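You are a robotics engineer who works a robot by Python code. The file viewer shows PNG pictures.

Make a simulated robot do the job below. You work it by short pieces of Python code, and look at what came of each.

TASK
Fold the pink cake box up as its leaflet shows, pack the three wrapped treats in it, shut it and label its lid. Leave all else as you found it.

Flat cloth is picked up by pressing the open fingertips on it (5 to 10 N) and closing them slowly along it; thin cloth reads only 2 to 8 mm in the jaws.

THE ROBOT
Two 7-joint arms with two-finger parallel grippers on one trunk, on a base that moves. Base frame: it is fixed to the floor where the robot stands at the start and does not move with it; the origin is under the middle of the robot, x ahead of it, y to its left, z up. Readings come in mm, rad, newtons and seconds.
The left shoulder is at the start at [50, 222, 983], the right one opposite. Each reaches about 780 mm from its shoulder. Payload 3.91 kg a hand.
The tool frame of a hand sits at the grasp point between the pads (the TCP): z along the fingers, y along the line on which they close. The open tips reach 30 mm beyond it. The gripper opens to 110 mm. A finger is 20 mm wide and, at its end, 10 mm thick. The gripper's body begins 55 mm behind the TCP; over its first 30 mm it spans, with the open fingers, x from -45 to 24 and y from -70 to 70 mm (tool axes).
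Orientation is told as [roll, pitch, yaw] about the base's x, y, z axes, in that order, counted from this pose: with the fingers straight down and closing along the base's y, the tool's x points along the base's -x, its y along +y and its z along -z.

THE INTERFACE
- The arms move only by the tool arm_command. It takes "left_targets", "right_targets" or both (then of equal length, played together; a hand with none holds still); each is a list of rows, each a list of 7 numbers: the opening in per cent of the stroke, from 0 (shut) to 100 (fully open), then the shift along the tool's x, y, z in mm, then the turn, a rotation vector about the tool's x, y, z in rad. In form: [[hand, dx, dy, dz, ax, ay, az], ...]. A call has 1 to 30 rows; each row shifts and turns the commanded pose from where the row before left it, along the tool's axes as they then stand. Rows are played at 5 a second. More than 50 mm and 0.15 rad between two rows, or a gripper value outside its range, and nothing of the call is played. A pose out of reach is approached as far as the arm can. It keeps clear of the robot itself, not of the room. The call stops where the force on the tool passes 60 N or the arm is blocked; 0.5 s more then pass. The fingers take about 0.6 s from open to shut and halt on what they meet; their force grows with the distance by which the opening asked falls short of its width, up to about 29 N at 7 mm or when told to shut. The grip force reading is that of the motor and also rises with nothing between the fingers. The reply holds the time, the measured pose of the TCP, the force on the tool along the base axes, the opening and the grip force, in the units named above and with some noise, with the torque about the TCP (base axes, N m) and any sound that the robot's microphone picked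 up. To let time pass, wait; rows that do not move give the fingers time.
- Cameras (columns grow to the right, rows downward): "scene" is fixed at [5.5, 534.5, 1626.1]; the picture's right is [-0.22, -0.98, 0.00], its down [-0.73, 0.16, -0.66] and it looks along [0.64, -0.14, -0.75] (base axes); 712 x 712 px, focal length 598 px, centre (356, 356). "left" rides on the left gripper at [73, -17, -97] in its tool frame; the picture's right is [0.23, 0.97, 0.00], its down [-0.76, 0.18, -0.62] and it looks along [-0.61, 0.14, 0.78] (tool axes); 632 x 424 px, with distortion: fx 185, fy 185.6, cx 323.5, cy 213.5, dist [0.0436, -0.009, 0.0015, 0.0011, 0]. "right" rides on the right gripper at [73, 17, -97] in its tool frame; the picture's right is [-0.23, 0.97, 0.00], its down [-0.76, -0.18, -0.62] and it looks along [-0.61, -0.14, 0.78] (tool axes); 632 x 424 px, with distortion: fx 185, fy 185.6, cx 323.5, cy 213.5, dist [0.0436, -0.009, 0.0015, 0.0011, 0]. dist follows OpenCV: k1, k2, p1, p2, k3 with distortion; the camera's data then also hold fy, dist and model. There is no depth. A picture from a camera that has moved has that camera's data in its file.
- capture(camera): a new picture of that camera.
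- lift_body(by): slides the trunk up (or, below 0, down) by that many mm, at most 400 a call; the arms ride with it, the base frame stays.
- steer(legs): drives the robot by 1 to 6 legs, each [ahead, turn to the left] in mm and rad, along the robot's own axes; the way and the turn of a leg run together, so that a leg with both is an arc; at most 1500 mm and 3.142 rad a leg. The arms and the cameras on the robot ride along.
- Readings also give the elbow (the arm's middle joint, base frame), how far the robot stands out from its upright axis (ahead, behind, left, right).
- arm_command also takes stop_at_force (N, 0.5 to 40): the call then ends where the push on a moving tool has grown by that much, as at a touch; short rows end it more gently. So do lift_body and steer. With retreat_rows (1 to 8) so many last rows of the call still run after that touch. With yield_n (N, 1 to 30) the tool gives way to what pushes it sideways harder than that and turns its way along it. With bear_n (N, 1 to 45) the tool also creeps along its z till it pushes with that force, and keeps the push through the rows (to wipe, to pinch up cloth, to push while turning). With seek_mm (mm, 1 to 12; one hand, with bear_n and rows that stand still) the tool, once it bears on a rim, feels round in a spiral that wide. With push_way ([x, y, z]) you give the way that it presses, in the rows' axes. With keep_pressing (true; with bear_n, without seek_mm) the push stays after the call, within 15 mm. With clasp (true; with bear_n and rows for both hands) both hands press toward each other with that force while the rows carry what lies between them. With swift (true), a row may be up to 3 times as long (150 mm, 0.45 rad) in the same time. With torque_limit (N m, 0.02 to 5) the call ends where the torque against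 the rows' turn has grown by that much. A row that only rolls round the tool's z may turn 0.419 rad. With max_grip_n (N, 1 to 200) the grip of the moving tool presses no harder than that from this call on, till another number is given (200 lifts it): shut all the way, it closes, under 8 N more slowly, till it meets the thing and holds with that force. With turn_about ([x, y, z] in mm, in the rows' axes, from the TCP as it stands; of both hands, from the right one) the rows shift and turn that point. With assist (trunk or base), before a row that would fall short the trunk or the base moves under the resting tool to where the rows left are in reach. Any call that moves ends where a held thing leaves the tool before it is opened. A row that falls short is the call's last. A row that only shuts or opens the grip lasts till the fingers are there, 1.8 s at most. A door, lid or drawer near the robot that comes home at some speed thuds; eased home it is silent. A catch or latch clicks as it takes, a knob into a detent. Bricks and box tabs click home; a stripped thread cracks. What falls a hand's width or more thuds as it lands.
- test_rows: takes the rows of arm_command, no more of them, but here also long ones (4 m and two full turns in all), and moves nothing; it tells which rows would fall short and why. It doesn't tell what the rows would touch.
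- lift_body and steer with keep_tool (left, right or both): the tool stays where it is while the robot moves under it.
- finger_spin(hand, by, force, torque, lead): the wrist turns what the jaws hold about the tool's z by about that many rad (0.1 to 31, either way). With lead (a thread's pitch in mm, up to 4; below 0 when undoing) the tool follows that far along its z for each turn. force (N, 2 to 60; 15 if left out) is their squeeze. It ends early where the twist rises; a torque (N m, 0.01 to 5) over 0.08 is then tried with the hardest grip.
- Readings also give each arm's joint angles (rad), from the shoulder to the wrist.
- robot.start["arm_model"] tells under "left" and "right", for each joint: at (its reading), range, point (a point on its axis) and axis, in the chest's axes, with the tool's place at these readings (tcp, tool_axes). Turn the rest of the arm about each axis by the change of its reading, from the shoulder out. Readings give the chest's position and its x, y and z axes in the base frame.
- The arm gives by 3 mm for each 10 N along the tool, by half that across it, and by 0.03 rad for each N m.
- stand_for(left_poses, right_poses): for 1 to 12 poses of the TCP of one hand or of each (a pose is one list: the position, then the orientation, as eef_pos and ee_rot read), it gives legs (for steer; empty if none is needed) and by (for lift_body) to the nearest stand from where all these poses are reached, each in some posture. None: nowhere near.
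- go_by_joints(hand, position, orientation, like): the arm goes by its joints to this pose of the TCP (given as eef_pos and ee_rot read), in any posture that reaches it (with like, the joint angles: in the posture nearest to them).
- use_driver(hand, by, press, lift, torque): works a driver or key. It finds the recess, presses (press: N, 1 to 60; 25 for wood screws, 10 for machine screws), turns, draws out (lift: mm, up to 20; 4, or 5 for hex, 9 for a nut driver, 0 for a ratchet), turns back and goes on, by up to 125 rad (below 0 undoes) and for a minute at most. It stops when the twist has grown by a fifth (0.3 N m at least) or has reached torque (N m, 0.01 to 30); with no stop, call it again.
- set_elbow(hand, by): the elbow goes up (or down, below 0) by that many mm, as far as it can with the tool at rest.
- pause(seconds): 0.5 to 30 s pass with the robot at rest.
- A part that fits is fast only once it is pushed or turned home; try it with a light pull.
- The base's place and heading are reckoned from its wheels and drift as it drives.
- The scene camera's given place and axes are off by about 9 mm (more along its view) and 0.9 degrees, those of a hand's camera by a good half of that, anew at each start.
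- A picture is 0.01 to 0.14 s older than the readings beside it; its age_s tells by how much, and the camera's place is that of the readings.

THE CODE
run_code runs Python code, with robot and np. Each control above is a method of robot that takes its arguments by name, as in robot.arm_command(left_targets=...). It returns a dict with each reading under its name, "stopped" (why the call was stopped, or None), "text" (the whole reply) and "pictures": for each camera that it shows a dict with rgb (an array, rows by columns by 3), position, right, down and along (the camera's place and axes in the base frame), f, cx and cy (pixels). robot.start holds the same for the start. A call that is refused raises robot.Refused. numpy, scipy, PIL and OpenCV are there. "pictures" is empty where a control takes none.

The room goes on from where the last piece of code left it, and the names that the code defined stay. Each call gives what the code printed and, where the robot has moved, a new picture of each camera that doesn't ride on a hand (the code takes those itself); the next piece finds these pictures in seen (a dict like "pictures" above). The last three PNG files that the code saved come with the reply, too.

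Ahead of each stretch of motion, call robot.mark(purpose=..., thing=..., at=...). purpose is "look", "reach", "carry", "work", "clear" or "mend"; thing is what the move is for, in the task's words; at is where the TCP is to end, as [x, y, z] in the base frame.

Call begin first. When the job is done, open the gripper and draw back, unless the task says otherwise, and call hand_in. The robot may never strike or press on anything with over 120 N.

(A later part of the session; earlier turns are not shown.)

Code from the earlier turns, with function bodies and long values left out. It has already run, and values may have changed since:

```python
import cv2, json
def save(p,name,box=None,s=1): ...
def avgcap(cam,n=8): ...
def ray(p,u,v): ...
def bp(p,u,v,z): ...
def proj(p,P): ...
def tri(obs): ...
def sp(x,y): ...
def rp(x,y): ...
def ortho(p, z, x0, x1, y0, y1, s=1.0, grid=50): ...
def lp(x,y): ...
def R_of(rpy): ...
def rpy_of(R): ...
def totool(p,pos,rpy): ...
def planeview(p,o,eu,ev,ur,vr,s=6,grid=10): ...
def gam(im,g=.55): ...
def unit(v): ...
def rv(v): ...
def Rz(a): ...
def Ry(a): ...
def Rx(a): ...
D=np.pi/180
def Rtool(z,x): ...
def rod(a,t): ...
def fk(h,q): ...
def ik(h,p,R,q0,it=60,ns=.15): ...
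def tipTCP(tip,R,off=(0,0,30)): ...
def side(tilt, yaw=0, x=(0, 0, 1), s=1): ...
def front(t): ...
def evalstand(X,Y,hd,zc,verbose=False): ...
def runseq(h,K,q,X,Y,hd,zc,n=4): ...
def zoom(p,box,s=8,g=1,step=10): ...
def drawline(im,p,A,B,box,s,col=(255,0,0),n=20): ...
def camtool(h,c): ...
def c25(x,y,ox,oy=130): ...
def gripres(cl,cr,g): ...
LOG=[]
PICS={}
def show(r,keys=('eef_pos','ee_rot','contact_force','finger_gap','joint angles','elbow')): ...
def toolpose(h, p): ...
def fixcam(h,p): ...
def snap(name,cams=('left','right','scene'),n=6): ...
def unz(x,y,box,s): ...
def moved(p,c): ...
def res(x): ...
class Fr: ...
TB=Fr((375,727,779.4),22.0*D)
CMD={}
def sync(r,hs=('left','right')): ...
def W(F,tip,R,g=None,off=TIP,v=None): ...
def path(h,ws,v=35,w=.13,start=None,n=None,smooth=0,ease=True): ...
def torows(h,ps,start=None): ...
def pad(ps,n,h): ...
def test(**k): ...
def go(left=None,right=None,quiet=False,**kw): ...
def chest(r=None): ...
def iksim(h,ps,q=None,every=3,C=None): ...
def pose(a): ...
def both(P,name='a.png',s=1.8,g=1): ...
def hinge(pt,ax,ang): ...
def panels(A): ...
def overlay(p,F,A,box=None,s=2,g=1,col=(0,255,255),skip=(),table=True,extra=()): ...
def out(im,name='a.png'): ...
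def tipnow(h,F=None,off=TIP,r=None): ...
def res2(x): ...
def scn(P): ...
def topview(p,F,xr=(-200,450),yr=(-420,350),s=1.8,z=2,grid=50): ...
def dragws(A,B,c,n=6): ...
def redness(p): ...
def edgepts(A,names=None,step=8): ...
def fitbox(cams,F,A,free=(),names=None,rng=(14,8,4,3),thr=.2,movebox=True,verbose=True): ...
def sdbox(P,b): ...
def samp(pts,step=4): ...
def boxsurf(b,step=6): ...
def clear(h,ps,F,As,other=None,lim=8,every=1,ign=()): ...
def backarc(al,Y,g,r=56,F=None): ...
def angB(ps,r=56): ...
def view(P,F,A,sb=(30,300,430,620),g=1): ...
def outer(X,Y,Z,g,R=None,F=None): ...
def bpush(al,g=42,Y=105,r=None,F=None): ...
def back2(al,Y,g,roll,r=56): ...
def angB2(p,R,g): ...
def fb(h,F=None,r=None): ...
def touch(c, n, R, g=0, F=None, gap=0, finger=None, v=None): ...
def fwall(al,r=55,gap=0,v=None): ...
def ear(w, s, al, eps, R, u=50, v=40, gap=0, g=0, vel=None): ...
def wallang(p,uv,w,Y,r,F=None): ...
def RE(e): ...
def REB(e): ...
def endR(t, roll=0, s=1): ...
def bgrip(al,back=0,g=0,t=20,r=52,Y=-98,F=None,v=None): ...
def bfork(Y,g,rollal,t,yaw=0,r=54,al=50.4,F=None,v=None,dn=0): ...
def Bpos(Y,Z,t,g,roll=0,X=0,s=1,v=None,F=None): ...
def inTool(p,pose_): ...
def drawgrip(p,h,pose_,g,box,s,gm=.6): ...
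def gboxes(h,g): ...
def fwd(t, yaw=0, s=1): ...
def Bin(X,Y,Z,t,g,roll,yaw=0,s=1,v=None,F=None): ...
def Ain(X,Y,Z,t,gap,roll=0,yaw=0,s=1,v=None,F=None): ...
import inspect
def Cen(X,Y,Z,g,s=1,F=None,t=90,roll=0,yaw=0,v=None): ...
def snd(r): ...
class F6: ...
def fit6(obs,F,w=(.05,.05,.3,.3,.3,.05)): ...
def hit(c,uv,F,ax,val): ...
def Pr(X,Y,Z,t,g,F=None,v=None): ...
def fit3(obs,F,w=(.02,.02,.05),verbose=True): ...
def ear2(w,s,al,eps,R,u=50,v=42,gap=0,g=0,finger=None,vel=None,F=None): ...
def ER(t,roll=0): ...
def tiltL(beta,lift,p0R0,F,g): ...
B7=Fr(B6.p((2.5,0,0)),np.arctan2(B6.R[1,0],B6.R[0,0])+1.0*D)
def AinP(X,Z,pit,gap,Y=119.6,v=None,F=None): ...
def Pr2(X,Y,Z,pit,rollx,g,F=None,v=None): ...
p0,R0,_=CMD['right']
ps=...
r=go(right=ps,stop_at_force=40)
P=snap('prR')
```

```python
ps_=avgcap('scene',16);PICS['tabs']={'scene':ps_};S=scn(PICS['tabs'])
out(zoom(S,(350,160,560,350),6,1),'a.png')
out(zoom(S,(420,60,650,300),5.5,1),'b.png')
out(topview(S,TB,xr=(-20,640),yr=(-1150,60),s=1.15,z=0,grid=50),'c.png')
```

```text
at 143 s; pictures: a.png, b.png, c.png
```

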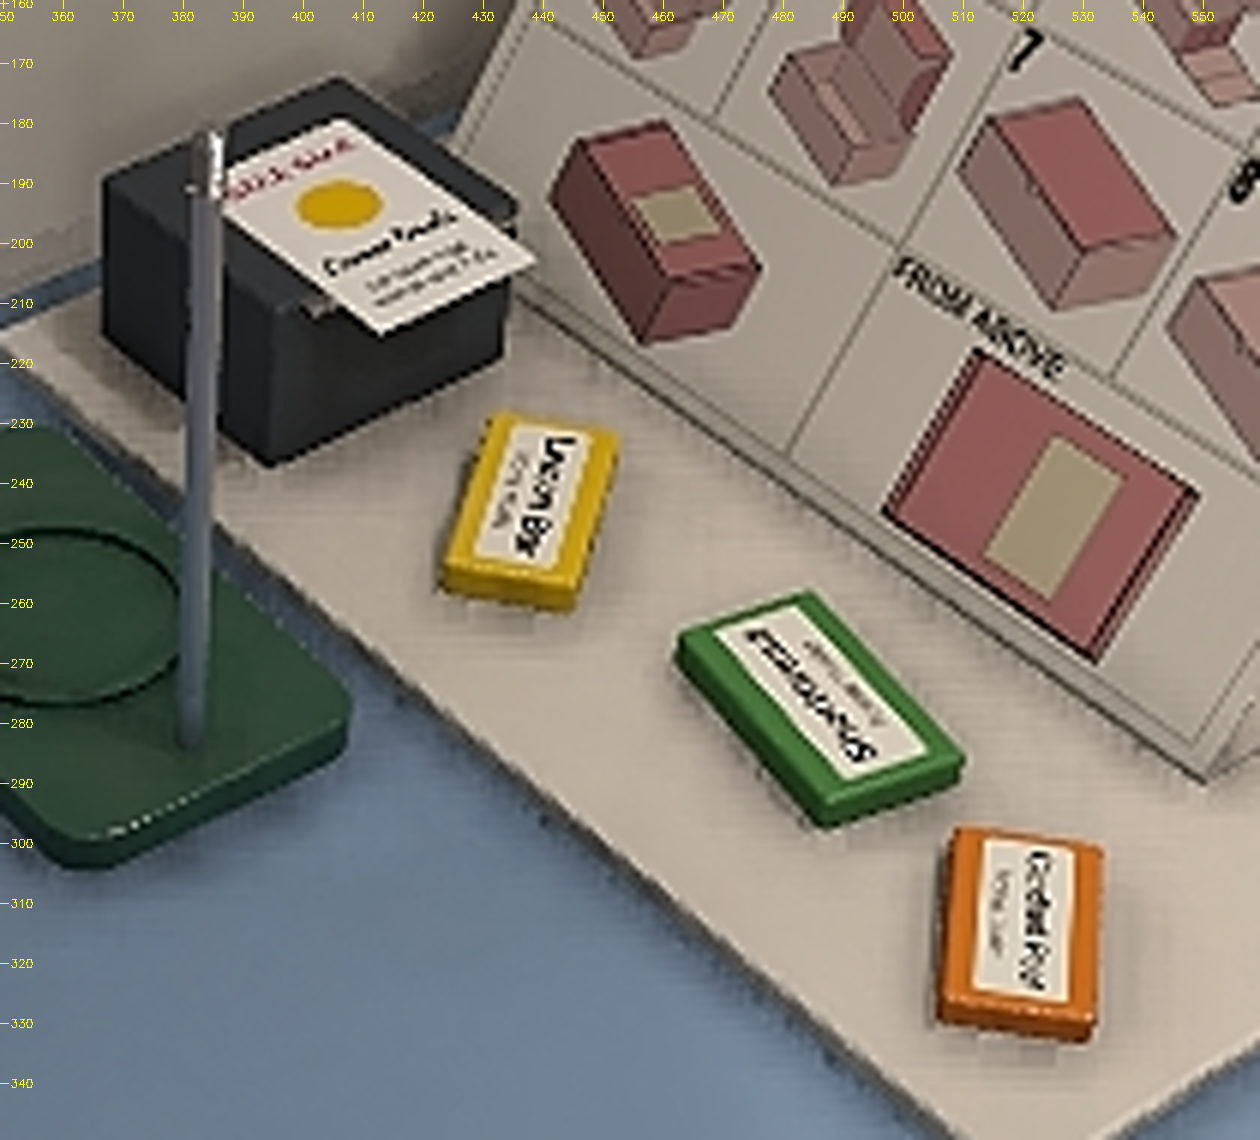

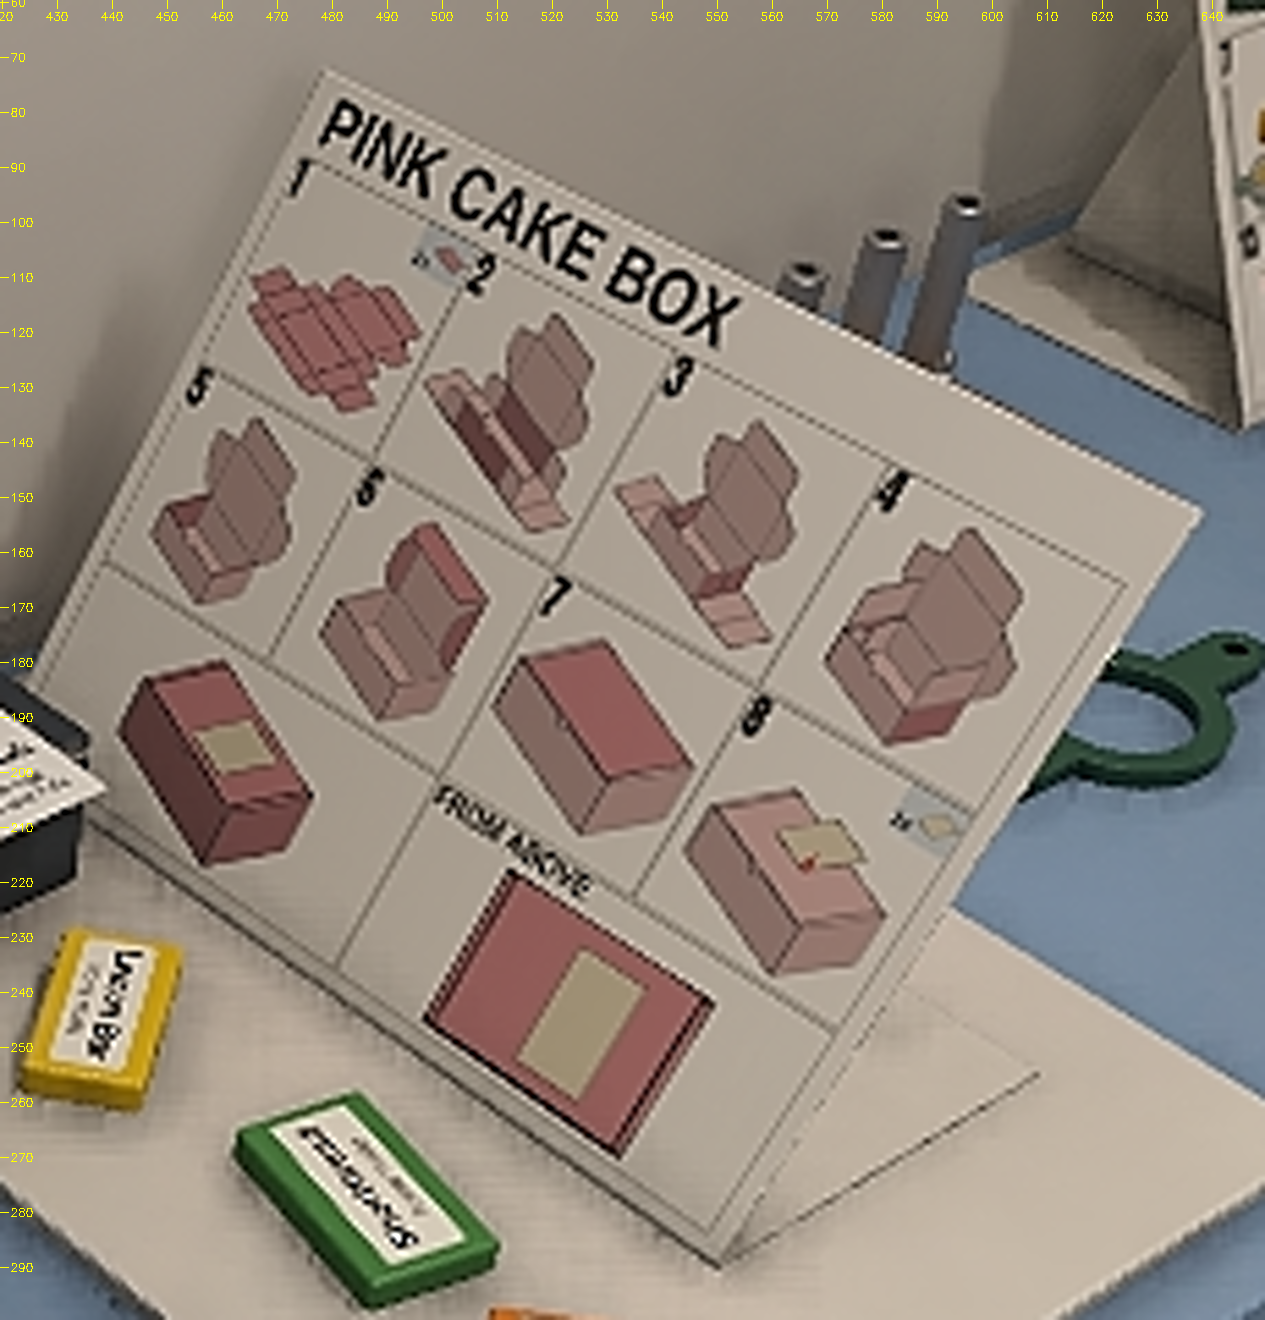

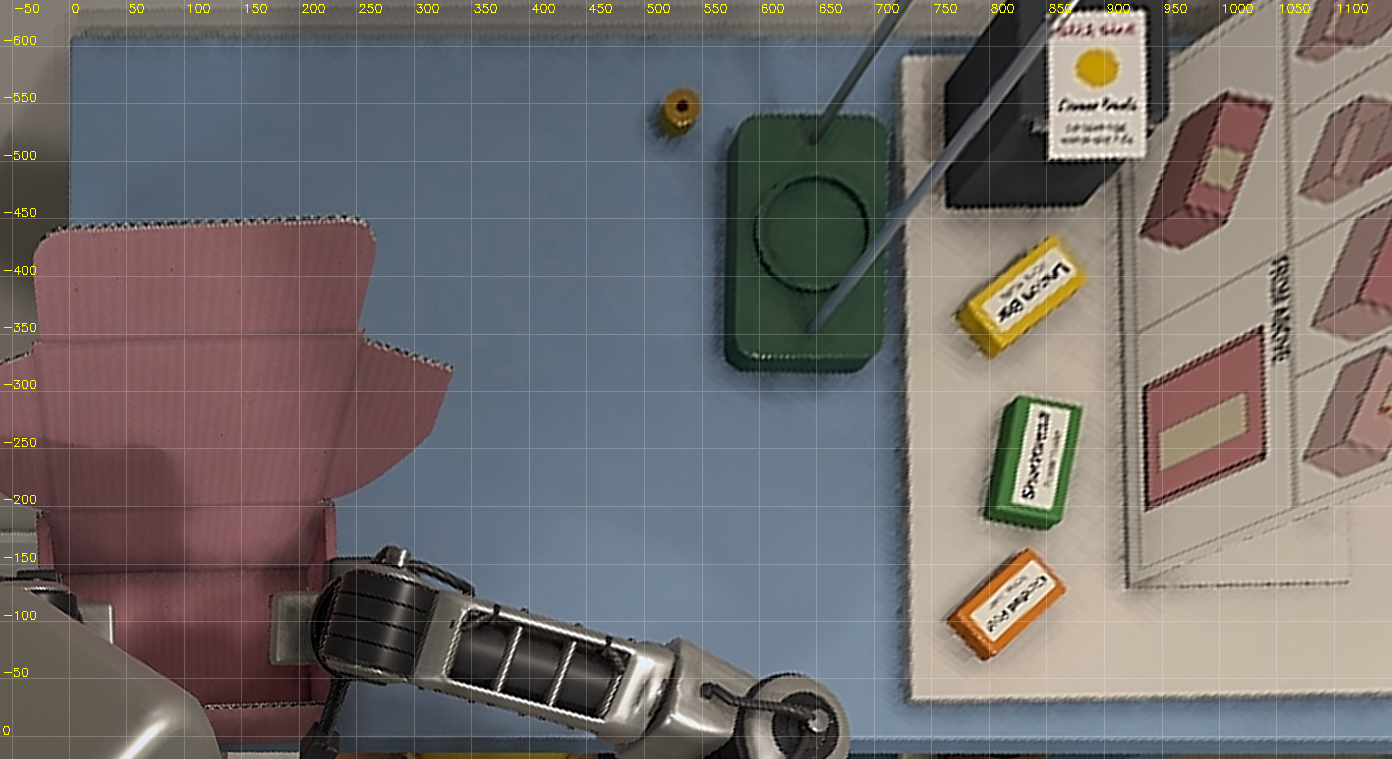

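```python
def hT(uv,z,c=S): return hit(c,uv,TB,2,z)
def height(bot,top,z0,c=S):
    b=hT(bot,z0,c);zs=np.arange(z0,500,.5);e=[np.linalg.norm(proj(c,TB.p(np.array([[b[0],b[1],z]])))[0]-np.array(top)) for z in zs];i=int(np.argmin(e));return np.round(b,1),zs[i],round(e[i],1)
print('yellow',height((445,261.5),(446,257),2),'green',height((487,297.5),(487,292.5),2),'orange',height((531,333),(532.5,329),2))
print('disp',height((367,215),(367,189.5),2),height((394.5,237),(395,210),2),height((433,219),(436,194),2))
print('rod',height((381,284),(384.5,182),22),height((338,242),(335,142),22))
TR={}
for n,pts in dict(yellow=[(431.5,228.5),(453,231.5),(446,257),(423.5,254.5)],green=[(462.5,265.5),(485,258.3),(510.3,285.5),(487,292.5)],orange=[(508.7,297.5),(533.5,300.5),(532.5,329),(506.3,326)]).items():
    Q=np.array([hT(u,18) for u in pts]);e=[Q[(i+1)%4]-Q[i] for i in range(4)];L=(e[3]-e[1])/2;Wd=(e[0]-e[2])/2
    TR[n]=(Q.mean(0),np.degrees(np.arctan2(L[1],L[0])),np.linalg.norm(L),np.linalg.norm(Wd));print(n,np.round(Q.mean(0),1),np.round(TR[n][1:],1),round(np.degrees(np.arctan2(Wd[1],Wd[0]))+90,1))
for z in(72,78,84): print('label',z,[np.round(hT(u,z)[:2]) for u in[(381,190.5),(406.5,179.3),(439.5,202.5),(413.5,215)]])
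print('leaflet bottom',hT((550.5,290.5),2),hT((436,209),2),'rear foot',hT((608.5,255),2))
b=hT((550.5,290.5),2);print('leaflet top near',hit(S,(638,153),TB,0,b[0]))
print('robot',TB.inv([55.6,509.7,781.4]),'cam',TB.inv(S['position']),'box',TB.inv(B7.p((0,0,0))))
print([(q['t'],q['stands out'],q['chest position']) for q in LOG[:8]], robot.start['stands out'])
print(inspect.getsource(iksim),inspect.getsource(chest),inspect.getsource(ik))
```

```text
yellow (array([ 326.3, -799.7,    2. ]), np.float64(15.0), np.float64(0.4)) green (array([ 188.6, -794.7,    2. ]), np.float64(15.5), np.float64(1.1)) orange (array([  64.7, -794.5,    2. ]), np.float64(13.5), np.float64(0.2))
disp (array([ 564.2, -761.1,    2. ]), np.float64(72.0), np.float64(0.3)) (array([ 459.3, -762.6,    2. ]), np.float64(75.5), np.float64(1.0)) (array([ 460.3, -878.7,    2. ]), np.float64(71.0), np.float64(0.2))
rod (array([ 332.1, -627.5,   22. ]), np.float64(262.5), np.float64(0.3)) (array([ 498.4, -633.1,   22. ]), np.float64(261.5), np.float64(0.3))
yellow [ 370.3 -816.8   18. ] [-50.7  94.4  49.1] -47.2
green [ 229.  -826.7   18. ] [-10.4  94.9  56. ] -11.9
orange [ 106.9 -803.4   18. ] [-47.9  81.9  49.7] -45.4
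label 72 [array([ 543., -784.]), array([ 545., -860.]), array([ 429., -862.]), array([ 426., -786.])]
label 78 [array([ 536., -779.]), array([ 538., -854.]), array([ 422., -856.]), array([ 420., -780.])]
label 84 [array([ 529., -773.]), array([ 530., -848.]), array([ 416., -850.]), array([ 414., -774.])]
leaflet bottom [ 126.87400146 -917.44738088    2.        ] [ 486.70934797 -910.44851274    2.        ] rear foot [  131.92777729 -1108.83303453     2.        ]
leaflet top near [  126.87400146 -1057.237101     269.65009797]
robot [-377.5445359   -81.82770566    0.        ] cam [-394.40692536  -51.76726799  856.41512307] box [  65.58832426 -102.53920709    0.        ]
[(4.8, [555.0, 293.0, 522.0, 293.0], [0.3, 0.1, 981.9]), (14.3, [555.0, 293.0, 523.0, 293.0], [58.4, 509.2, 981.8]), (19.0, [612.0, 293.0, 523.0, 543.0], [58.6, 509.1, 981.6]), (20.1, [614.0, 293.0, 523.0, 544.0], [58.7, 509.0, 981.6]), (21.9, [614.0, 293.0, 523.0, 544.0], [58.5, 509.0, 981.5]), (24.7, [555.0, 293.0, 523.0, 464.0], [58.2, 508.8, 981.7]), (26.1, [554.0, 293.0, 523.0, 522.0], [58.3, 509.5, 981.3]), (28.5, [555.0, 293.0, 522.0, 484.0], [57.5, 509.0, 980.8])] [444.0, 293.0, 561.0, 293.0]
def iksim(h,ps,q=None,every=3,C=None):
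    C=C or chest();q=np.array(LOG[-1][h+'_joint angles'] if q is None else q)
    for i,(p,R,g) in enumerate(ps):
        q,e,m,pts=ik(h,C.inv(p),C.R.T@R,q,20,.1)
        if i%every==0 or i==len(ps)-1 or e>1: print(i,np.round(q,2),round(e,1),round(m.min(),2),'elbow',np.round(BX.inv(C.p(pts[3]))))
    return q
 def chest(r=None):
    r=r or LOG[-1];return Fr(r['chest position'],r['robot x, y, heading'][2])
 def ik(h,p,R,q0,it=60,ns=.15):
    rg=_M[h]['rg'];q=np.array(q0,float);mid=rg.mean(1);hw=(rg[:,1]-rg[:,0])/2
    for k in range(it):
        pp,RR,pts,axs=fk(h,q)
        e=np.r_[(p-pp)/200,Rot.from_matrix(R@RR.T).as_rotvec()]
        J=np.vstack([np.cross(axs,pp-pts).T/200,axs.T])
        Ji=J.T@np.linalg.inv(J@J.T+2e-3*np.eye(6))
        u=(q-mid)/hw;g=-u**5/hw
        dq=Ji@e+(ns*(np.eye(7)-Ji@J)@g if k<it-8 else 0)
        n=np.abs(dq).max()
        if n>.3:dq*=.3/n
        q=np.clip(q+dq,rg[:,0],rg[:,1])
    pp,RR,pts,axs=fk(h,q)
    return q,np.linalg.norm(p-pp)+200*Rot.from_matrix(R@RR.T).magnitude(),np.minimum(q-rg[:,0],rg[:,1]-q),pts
at 143 s; pictures: none, as the robot has not moved
```

```python
hd=LOG[-1]['robot x, y, heading'][2];rp_=np.array(LOG[-1]['robot x, y, heading'][:2])
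def VT(dr,lr,dz=0):
    # table frame as it would lie relative to the robot standing at (dr,lr), heading 0
    C=Fr((rp_[0],rp_[1],781.4-dz),hd);return Fr(C.p((-dr,-lr,0)),hd)
def sub(F,d,l,yaw=0): return Fr(F.p((d,l,0)),np.arctan2(F.R[1,0],F.R[0,0])+yaw*D)
def lidfr(psi):
    # lid frame in the box frame: columns s (along lid), Y, h (toward the inside); origin on the lid hinge
    c,s_=np.cos(psi*D),np.sin(psi*D);return np.array([77.,0,77.5]),np.array([-c,0,s_]),np.array([-s_,0,-c])
def flapW(F,s,e,psi,g,pit=55,sp=100,hp=56,v=None,back=0,dn=0):
    o,es,eh=lidfr(psi);Y=np.array([0,s,0.]);u=np.cos(e*D)*Y+np.sin(e*D)*eh;n=-np.sin(e*D)*Y+np.cos(e*D)*eh
    tip=o+Y*106.5+es*sp+u*hp+n*dn;z=-(u*np.cos(pit*D)+es*np.sin(pit*D));x=u*np.sin(pit*D)-es*np.cos(pit*D)
    return W(F,tip-z*back,Rtool(z,x),g,v=v)
for dr,dz in((-350,60),(-370,100),(-400,100)):
    T=VT(dr,-460,dz);Bv=sub(T,150,-430)
    L=[pose(W(Bv,(-60,200,200),front(30),20))]+[pose(flapW(Bv,1,e,psi,0)) for e,psi in((0,90),(30,90),(60,90),(95,90),(95,70),(95,48))]
    Rr=[pose(W(Bv,(-60,-200,200),front(30),20))]+[pose(flapW(Bv,-1,e,psi,0)) for e,psi in((0,90),(30,90),(60,90),(95,90),(95,70),(95,48))]
    print(dr,dz);test(left=L,right=Rr)
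```

```text
-350 60
test: left hand would fall short: row 2, 3, 4 (row 2: joint 7 at its end (1 is at the shoulder); short by 88.0 mm and 0.89 rad; another posture of the arm reaches the last pose; with assist the robot looks for a place from which the rows are in reach)
-370 100
test: left hand would fall short: row 2, 3, 4, 7 (row 2: joint 7 at its end (1 is at the shoulder); short by 90.0 mm and 0.908 rad; another posture of the arm reaches the last pose; with assist the robot looks for a place from which the rows are in reach)
-400 100
test: left hand would fall short: row 2, 3, 4, 7 (row 2: joint 7 at its end (1 is at the shoulder); short by 94.0 mm and 0.96 rad; another posture of the arm reaches the last pose; with assist the robot looks for a place from which the rows are in reach)
at 143 s; pictures: scene
```

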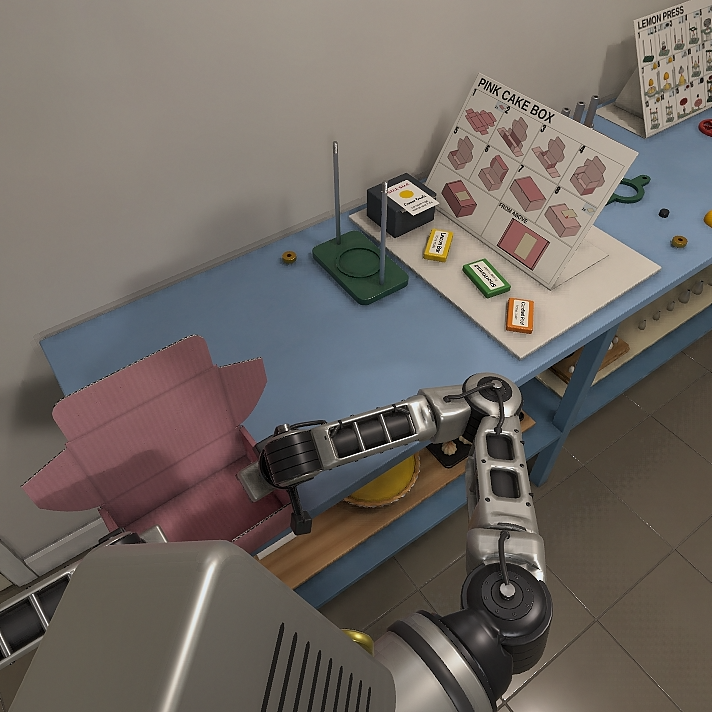

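```python
def flapW(F,s,e,psi,g,pit=55,sp=100,hp=56,v=None,back=0,dn=0,up=None):
    up=(s>0) if up is None else up
    o,es,eh=lidfr(psi);Y=np.array([0,s,0.]);u=np.cos(e*D)*Y+np.sin(e*D)*eh;n=-np.sin(e*D)*Y+np.cos(e*D)*eh
    tip=o+Y*106.5+es*sp+u*hp+n*dn;z=-(u*np.cos(pit*D)+es*np.sin(pit*D));x=u*np.sin(pit*D)-es*np.cos(pit*D)
    return W(F,tip-z*back,Rtool(z,-x if up else x),g,v=v)
for dr,dz in((-340,0),(-350,60),(-380,60),(-370,100)):
    T=VT(dr,-460,dz);Bv=sub(T,150,-430)
    L=[pose(W(Bv,(-60,200,200),front(30),20))]+[pose(flapW(Bv,1,e,psi,0)) for e,psi in((0,90),(30,90),(60,90),(95,90),(95,70),(95,48))]
    Rr=[pose(W(Bv,(-60,-200,200),front(30),20))]+[pose(flapW(Bv,-1,e,psi,0)) for e,psi in((0,90),(30,90),(60,90),(95,90),(95,70),(95,48))]
    print(dr,dz);test(left=L,right=Rr)
    if dr==-350: iksim('left',L,every=1);iksim('right',Rr,every=1)
    lab=lambda F,tip,t,g:pose(W(F,tip,Rtool((np.cos(t*D),0,-np.sin(t*D)),(0,1,0)),g))
    test(right=[pose(W(Bv,(-60,-200,200),endR(20,0,-1),20)),lab(T,(300,-820,120),10,20),lab(T,(440,-820,76),0,20),lab(T,(200,-700,160),10,20),lab(Bv,(-40,-19,120),12,0),lab(Bv,(-40,-19,92),12,0)])
for dr,dz in((-270,60),(-290,60),(-310,60)):
  for pit in(0,12,20):
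    T=VT(dr,-460,dz);Bv=sub(T,150,-430)
    print(dr,pit,end=' ');test(right=[pose(W(T,(200,-700,120),front(0),60)),pose(W(T,(370,-817,60),Rz(-49*D)@front(pit),60)),pose(W(T,(370,-817,5),Rz(-49*D)@front(pit),60))])
```

```text
-340 0
test: every row is in reach
test: right hand would fall short: row 5, 6 (row 5: the arm would meet the other arm; short by 45.0 mm and 0.0 rad; another posture of the arm reaches the last pose; with assist the robot looks for a place from which the rows are in reach)
-350 60
test: every row is in reach
0 [ 2.09  1.09 -1.67  2.18 -1.63  1.49 -2.04] 0.0 0.33 elbow [-255.  504.  278.]
1 [ 1.78  0.64 -1.64  0.93 -0.89  1.52 -1.24] 0.0 0.48 elbow [-143.  413.  254.]
2 [ 1.89  0.91 -1.73  1.54 -1.11  1.12 -0.47] 0.0 0.84 elbow [-201.  473.  263.]
3 [ 2.04  0.91 -1.85  1.88 -1.54  1.03  0.47] 0.0 0.64 elbow [-213.  474.  288.]
4 [ 2.1   0.63 -1.88  1.91 -1.77  1.31  1.41] 0.0 0.6 elbow [-168.  410.  325.]
5 [ 2.04  0.67 -2.    2.29 -2.35  1.39  1.87] 0.0 0.22 elbow [-168.  423.  306.]
6 [ 2.03  0.33 -2.47  2.41 -2.86  1.71  2.53] 16.5 0.0 elbow [-125.  338.  316.]
0 [ 1.71  0.85 -1.24  2.17  1.38 -1.74  1.26] 0.0 0.27 elbow [-163. -405.  239.]
1 [ 1.57  0.52 -1.17  0.99  1.89 -1.61 -1.04] 0.0 0.4 elbow [-104. -325.  209.]
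2 [ 1.55  0.77 -1.23  1.56  1.7  -1.31 -0.25] 0.0 0.7 elbow [-142. -385.  205.]
3 [ 1.65  0.75 -1.35  1.86  1.36 -1.31  0.61] 0.0 0.65 elbow [-140. -382.  225.]
4 [ 1.76  0.46 -1.48  1.82  1.17 -1.62  1.42] 0.0 0.39 elbow [-102. -306.  257.]
5 [ 1.73  0.5  -1.67  2.19  0.73 -1.65  1.78] 0.0 0.33 elbow [-104. -317.  245.]
6 [ 1.57  0.41 -1.98  2.3   0.07 -1.88  2.03] 0.0 0.13 elbow [ -92. -293.  194.]
test: every row is in reach
-380 60
test: every row is in reach
test: right hand would fall short: row 3, 5 (row 3: the arm is stretched; short by 6.0 mm and 0.0 rad; another posture of the arm reaches the last pose; with assist the robot looks for a place from which the rows are in reach)
-370 100
test: left hand would fall short: row 7 (row 7: joint 3, 5 at its end (1 is at the shoulder); short by 10.0 mm and 0.07 rad; another posture of the arm reaches the last pose; with assist the robot looks for a place from which the rows are in reach)
test: right hand would fall short: row 3 (row 3: the arm is stretched; short by 11.0 mm and 0.017 rad; another posture of the arm reaches the last pose; with assist the robot looks for a place from which the rows are in reach)
-270 0 test: right hand would fall short: row 2, 3 (row 2: the arm is stretched; short by 14.0 mm and 0.052 rad; no clear posture reaches the last pose from here; it does with the base 100.0 mm ahead and 0.0 to the left; it does with the tool turned by [0.175, -0.489, 0.0] rad about the base axes; with assist the robot looks for a place from which the rows are in reach)
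-270 12 test: every row is in reach
-270 20 test: every row is in reach
-290 0 test: right hand would fall short: row 2, 3 (row 2: the arm is stretched; short by 37.0 mm and 0.14 rad; no clear posture reaches the last pose from here; it does with the base 100.0 mm ahead and 0.0 to the left; it does with the tool turned by [0.175, -0.489, 0.0] rad about the base axes; with assist the robot looks for a place from which the rows are in reach)
-290 12 test: every row is in reach
-290 20 test: every row is in reach
-310 0 test: right hand would fall short: row 2, 3 (row 2: the arm is stretched; short by 59.0 mm and 0.227 rad; no clear posture reaches the last pose from here; it does with the base 100.0 mm ahead and 0.0 to the left; with assist the robot looks for a place from which the rows are in reach)
-310 12 test: right hand would fall short: row 2, 3 (row 2: the arm is stretched; short by 20.0 mm and 0.087 rad; no clear posture reaches the last pose from here; it does with the base 100.0 mm ahead and 0.0 to the left; it does with the tool turned by [0.157, -0.489, 0.087] rad about the base axes; with assist the robot looks for a place from which the rows are in reach)
-310 20 test: every row is in reach
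at 143 s; pictures: scene
```

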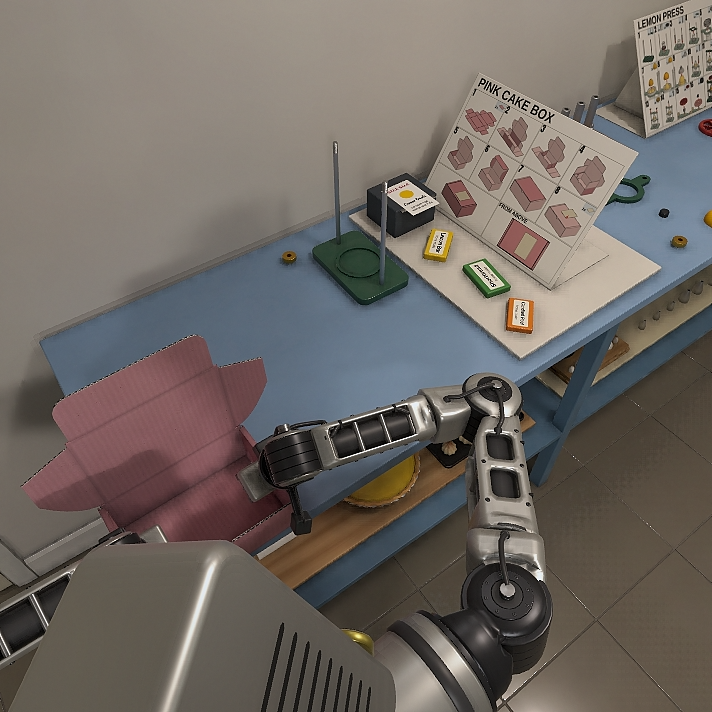

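```python
print('leg foot',hT((533,486),-781.4),hT((545,482),-781.4))
P=snap('pre_drive');psn=scn(P)
AB=dict(F=89,B=89,eFL=90,eBL=90,oL=90,rL=90,iL=90,eBR=90,eFR=90,oR=90,rR=90,iR=90)
print(tipnow('left',B7),tipnow('right',B7))
view(P,B7,AB,sb=(10,320,410,600))
out(np.vstack([PICS['earFR0']['right']['rgb'],PICS['upright']['left']['rgb']]),'c.png')
```

```text
leg foot [   31.0142563  -1009.01660642  -781.4       ] [   19.28319047 -1049.0192346   -781.4       ]
[  7.01863229 115.91736731  15.28675378] [  15.50722703 -114.40418414   15.54509396]
at 143 s; pictures: a.png, b.png, c.png
```

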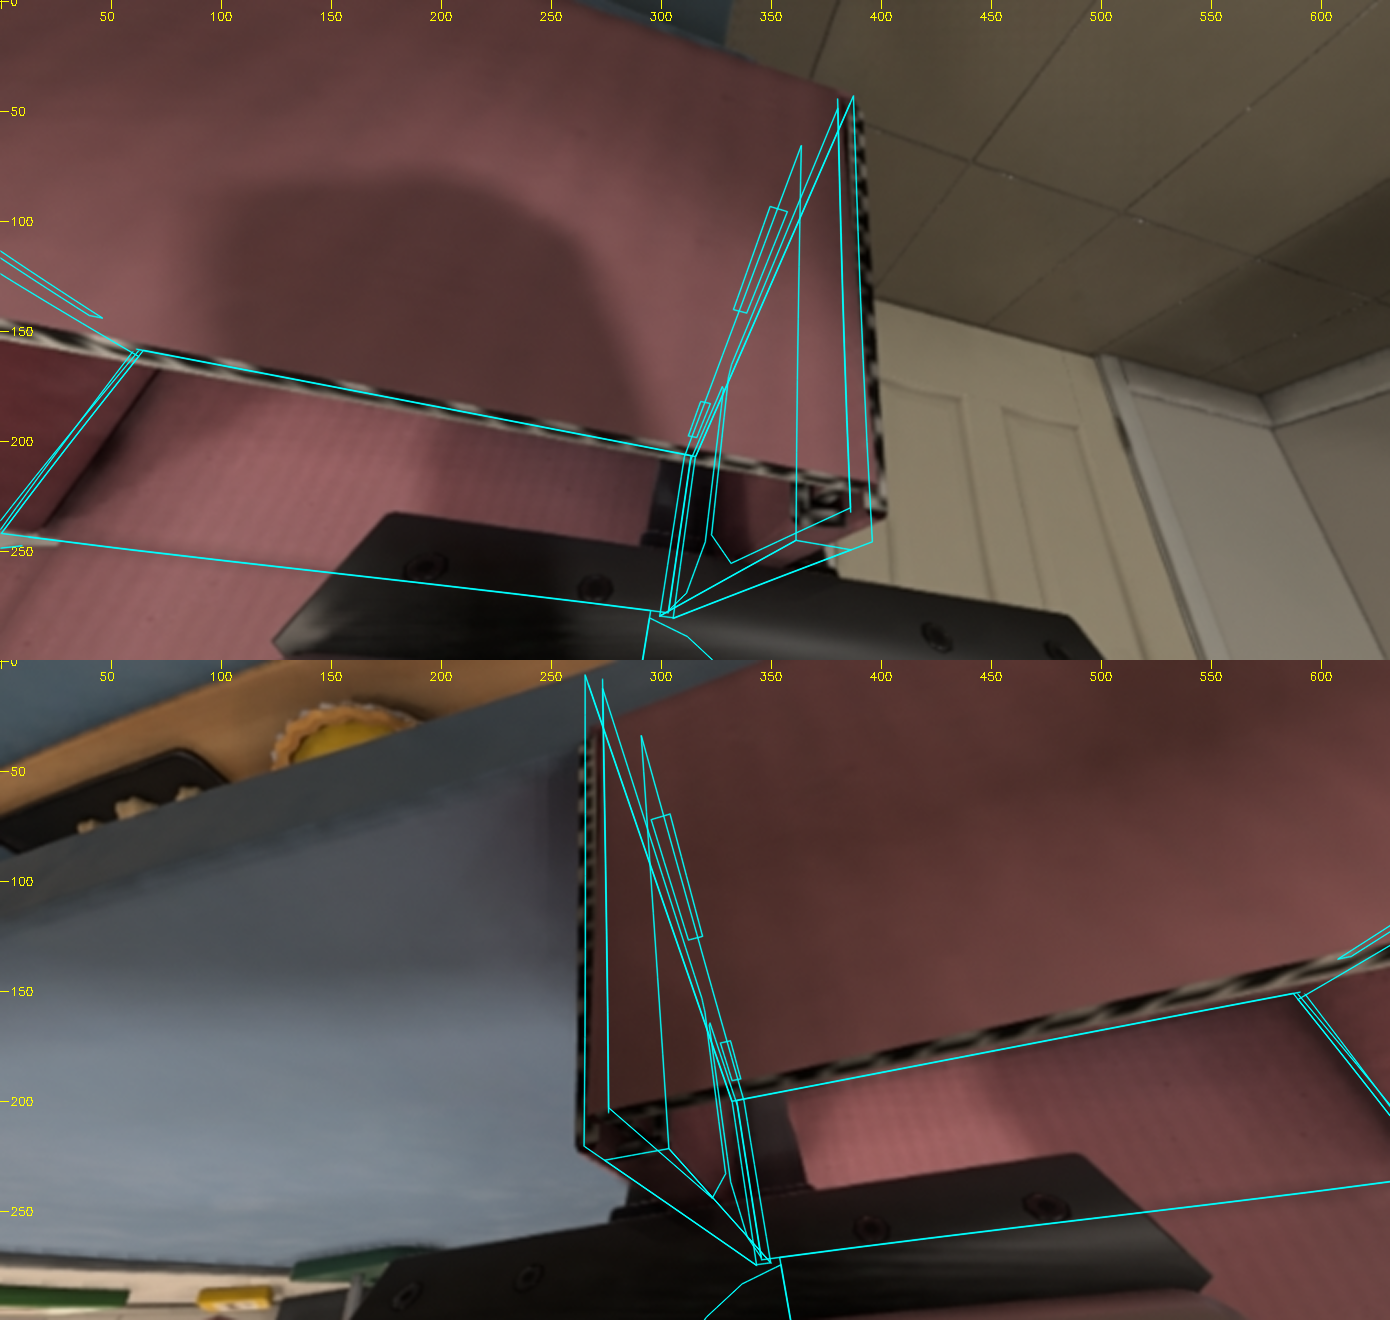

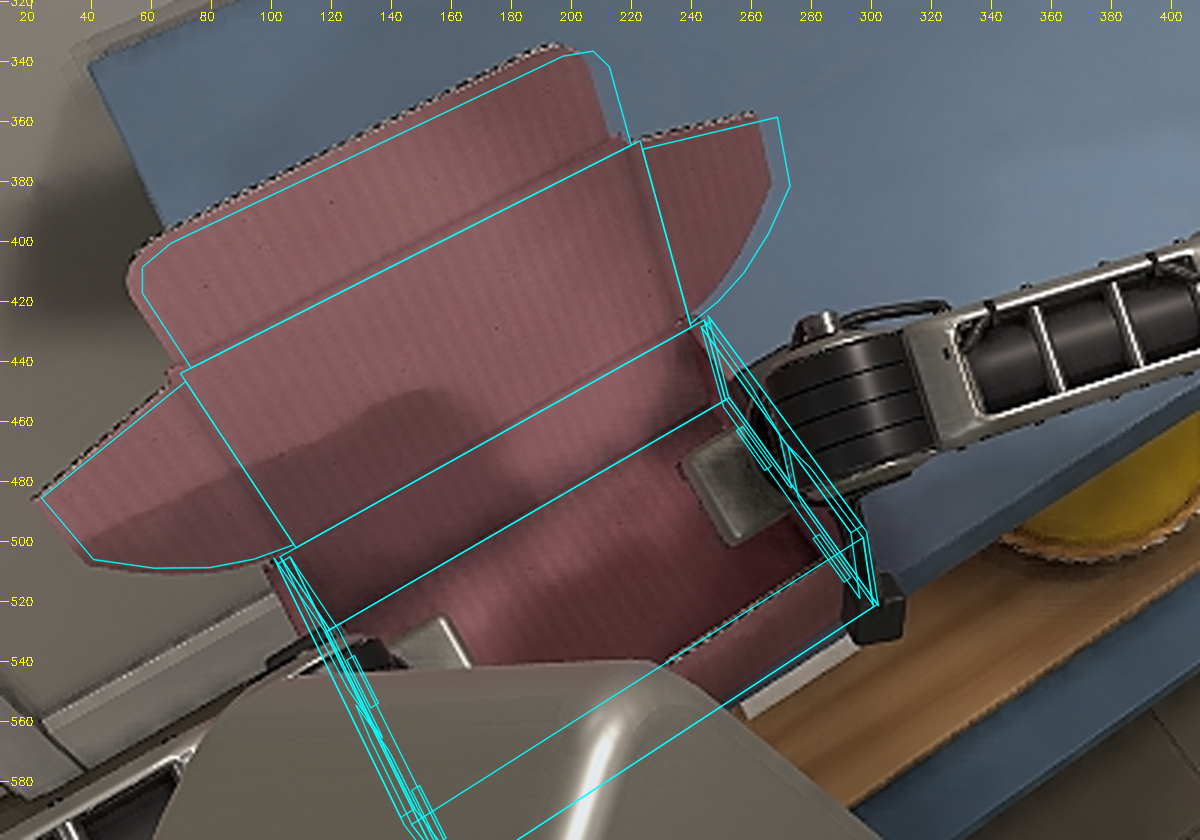

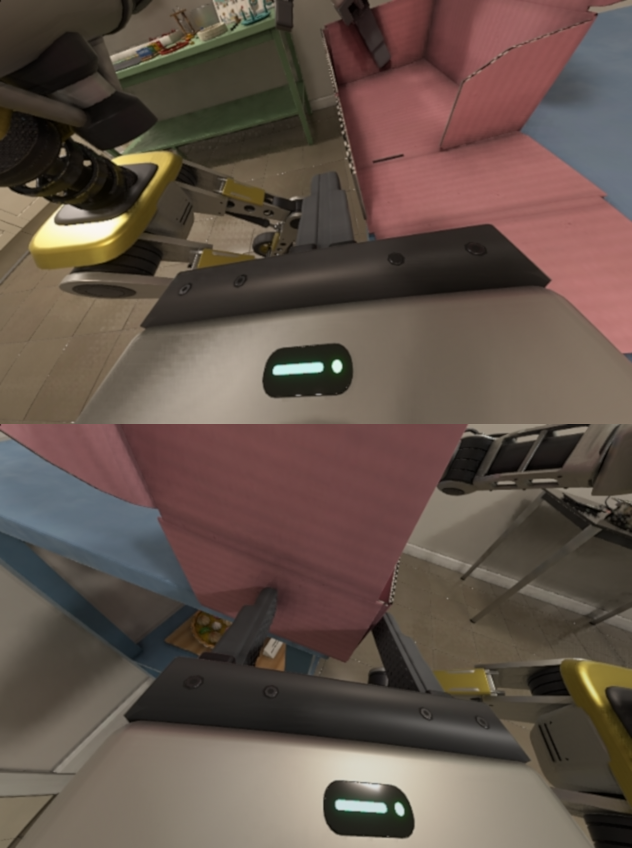

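```python
out(zoom(PICS['earFR0']['right'],(0,100,340,320),4,.7),'a.png')
names=[n for n in PICS if 'right' in PICS[n]]
ims=[cv2.resize(gam(PICS[n][c]['rgb'],.8),(316,212)) for n in ['stand1','above','pulled','back112','front0','front_rel','earFL','fork','end55','tilt'] for c in('left','right')]
out(np.vstack([np.hstack(ims[i*4:i*4+4]) for i in range(5)]),'b.png')
```

```text
at 143 s; pictures: a.png, b.png
```

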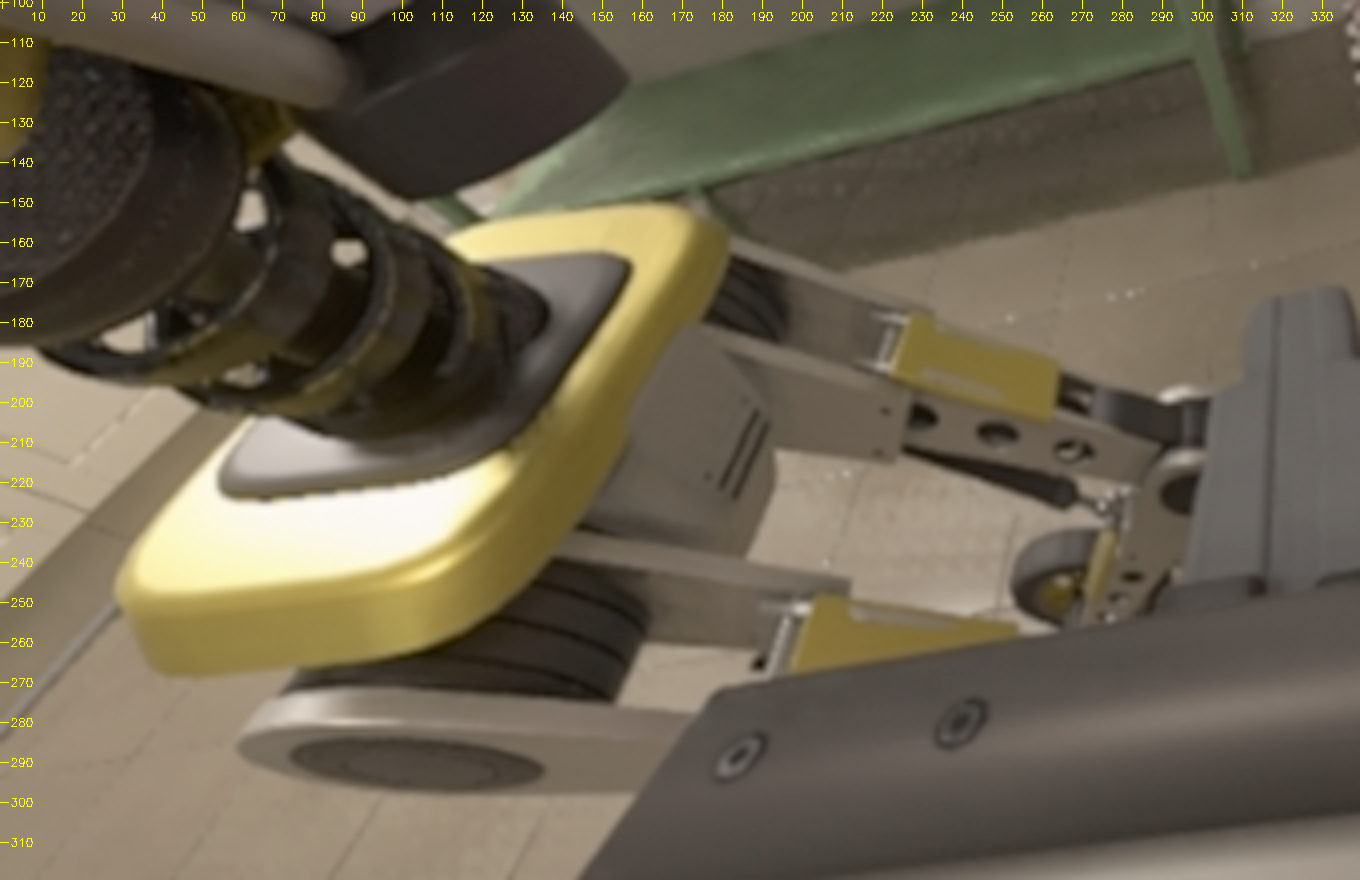

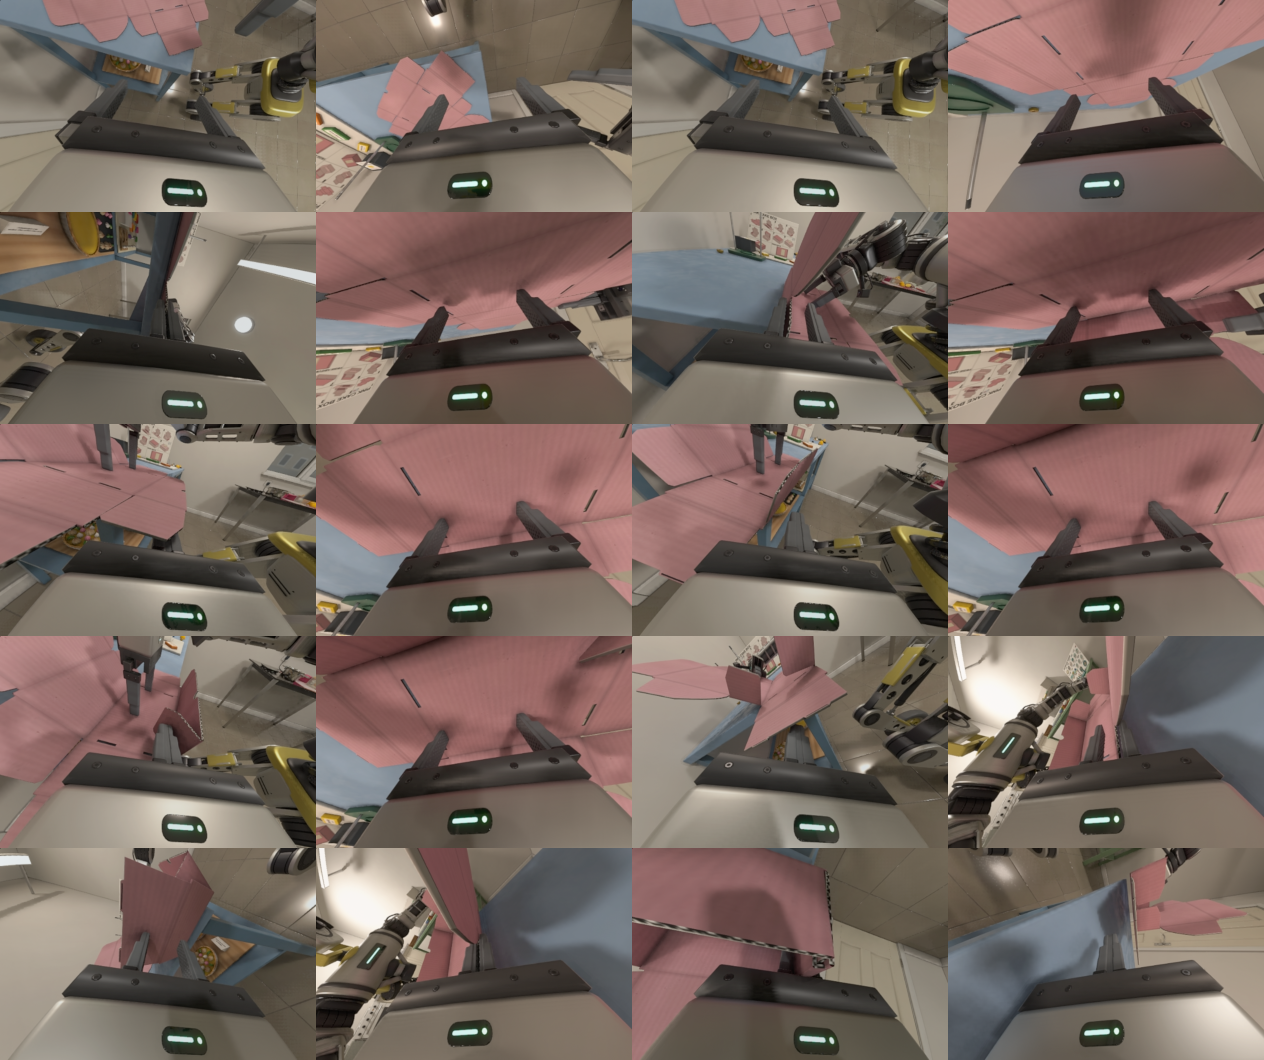

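```python
out(np.hstack([zoom(PICS['fork']['left'],(380,60,560,260),4,.6),zoom(PICS['stand1']['left'],(360,60,540,260),4,.6)]),'a.png')
```

```text
at 143 s; pictures: a.png
```

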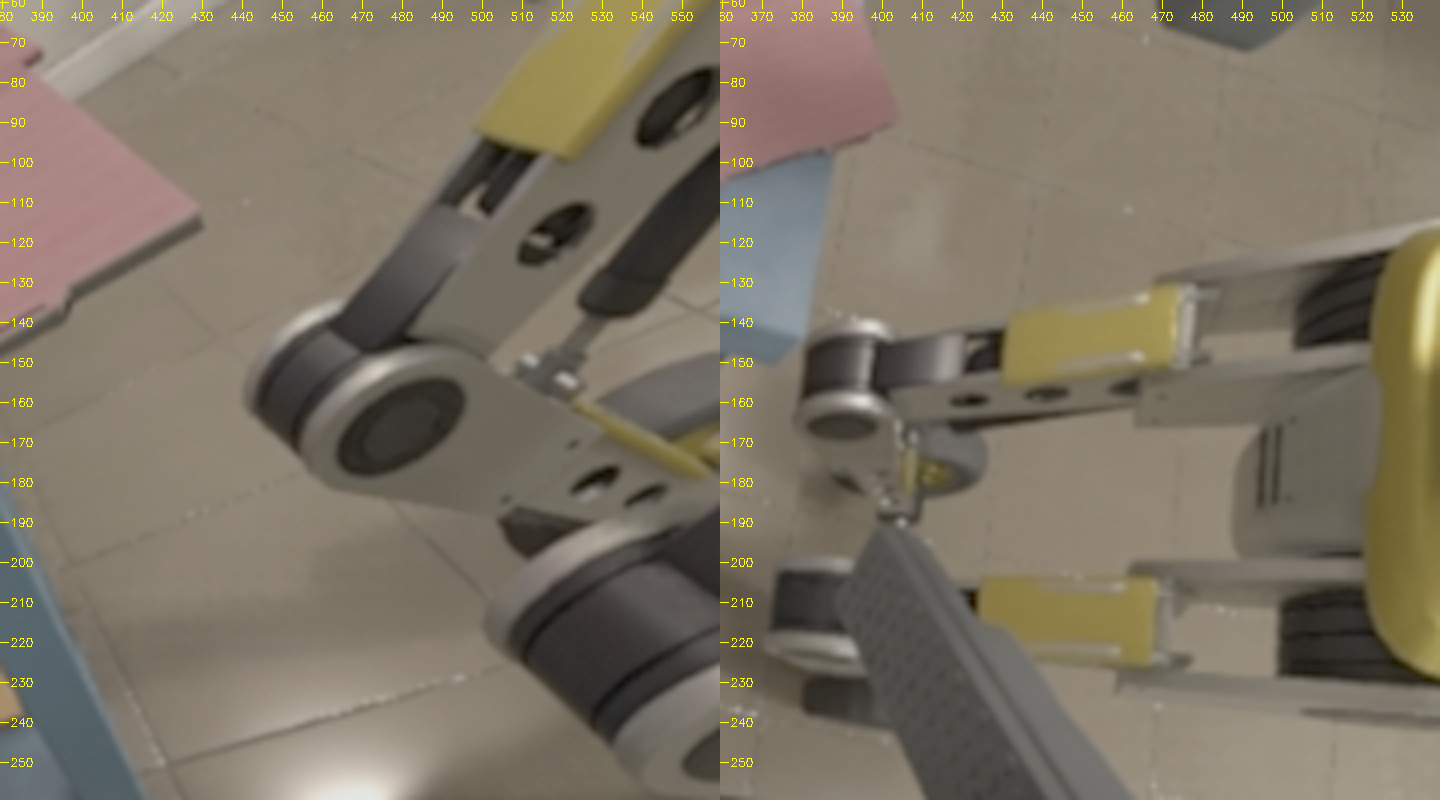

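```python
k=tri([(PICS['fork']['left'],480,164),(PICS['stand1']['left'],389.5,166)]);print(k)
C=chest();kk=k[0] if isinstance(k,tuple) else k
print(C.inv(kk),kk)
c=PICS['stand1']['left'];q=C.inv(kk)
print(hit(c,(378,163),C,1,q[1]),hit(c,(393,140),C,2,q[2]+35),hit(PICS['fork']['left'],(455,172),C,1,q[1]))
```

```text
(array([241.73925517, 521.43749545, 415.34978687]), [2.9897918123490306, 2.989791812349059])
[ 172.54875146  -63.77895983 -569.25021313] [241.73925517 521.43749545 415.34978687]
[ 226.22875023  -63.77895983 -565.92882088] [ 192.37563026 -151.07397115 -534.25021313] [ 223.46001667  -63.77895983 -558.52247388]
at 143 s; pictures: none, as the robot has not moved
```

```python
Bh={h:(B7.inv(LOG[-1][h+'_eef_pos']),B7.R.T@R_of(LOG[-1][h+'_ee_rot'])) for h in('left','right')}
C0=chest();Brel=(C0.inv(B7.p((0,0,0))),np.arctan2(B7.R[1,0],B7.R[0,0])-LOG[-1]['robot x, y, heading'][2])
robot.mark(purpose='carry',thing='pink cake box',at=list(map(float,TB.p((157,-586,42)))))
r=robot.lift_body(by=45);show(r);print(fb('left'),fb('right'))
if not r['stopped']:
    th0=r['robot x, y, heading'][2]-22*D
    r=robot.steer(legs=[[0,-(np.pi/2+th0)],[288,0],[80*np.pi/2,np.pi/2],[10,0]]);show(r)
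sync(r)
print(TB.inv(list(r['robot x, y, heading'][:2])+[781.4]),r['robot x, y, heading'][2]/D)
P=snap('stand2');both(P,'a.png',1.6)
```

```text
t 143.8 stopped: None
  left eef_pos=[424.6, 759.0, 865.6] ee_rot=[-0.001, -0.499, 0.41] contact_force=[1.2, 2.4, -2.2] finger_gap=9.5 joint angles=[1.799, 0.557, -1.81, 2.098, -1.969, 1.367, -1.534] elbow=[191.4, 964.8, 1085.6]
  right eef_pos=[518.8, 550.5, 865.5] ee_rot=[-0.001, -0.517, 0.407] contact_force=[0.0, -1.7, 0.5] finger_gap=9.5 joint angles=[1.395, 0.806, -1.379, 2.19, 1.004, -1.583, 1.34] elbow=[473.5, 231.2, 999.6]
   robot x, y, heading [55.7, 509.6, 0.412]
   stands out [462.0, 293.0, 426.0, 487.0]
   chest position [57.8, 510.2, 1032.1]
   stops so far 1, the hardest at 62 N
(array([ 2.1,  1.7, -2.2]), array([ 0.13, -0.11, -0.01])) (array([-0.7, -1.6,  0.5]), array([0.08, 0.14, 0.16]))
t 154.1 stopped: None
  left eef_pos=[651.3, 466.9, 867.7] ee_rot=[0.004, -0.496, 0.408] contact_force=[1.0, -0.1, -1.8] finger_gap=9.5 joint angles=[1.801, 0.555, -1.806, 2.094, -1.962, 1.372, -1.536] elbow=[419.9, 670.6, 1088.6]
  right eef_pos=[745.9, 256.8, 865.0] ee_rot=[0.001, -0.513, 0.407] contact_force=[-0.3, -0.2, 0.6] finger_gap=9.5 joint angles=[1.393, 0.808, -1.375, 2.189, 1.007, -1.58, 1.333] elbow=[696.9, -63.9, 998.8]
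   robot x, y, heading [284.0, 216.6, 0.412]
   stands out [462.0, 293.0, 425.0, 487.0]
   chest position [284.9, 217.5, 1032.1]
   stops so far 1, the hardest at 62 N
[-275.57293605 -439.14543937    0.        ] 23.605861159389914
at 154 s; pictures: scene, a.png
```

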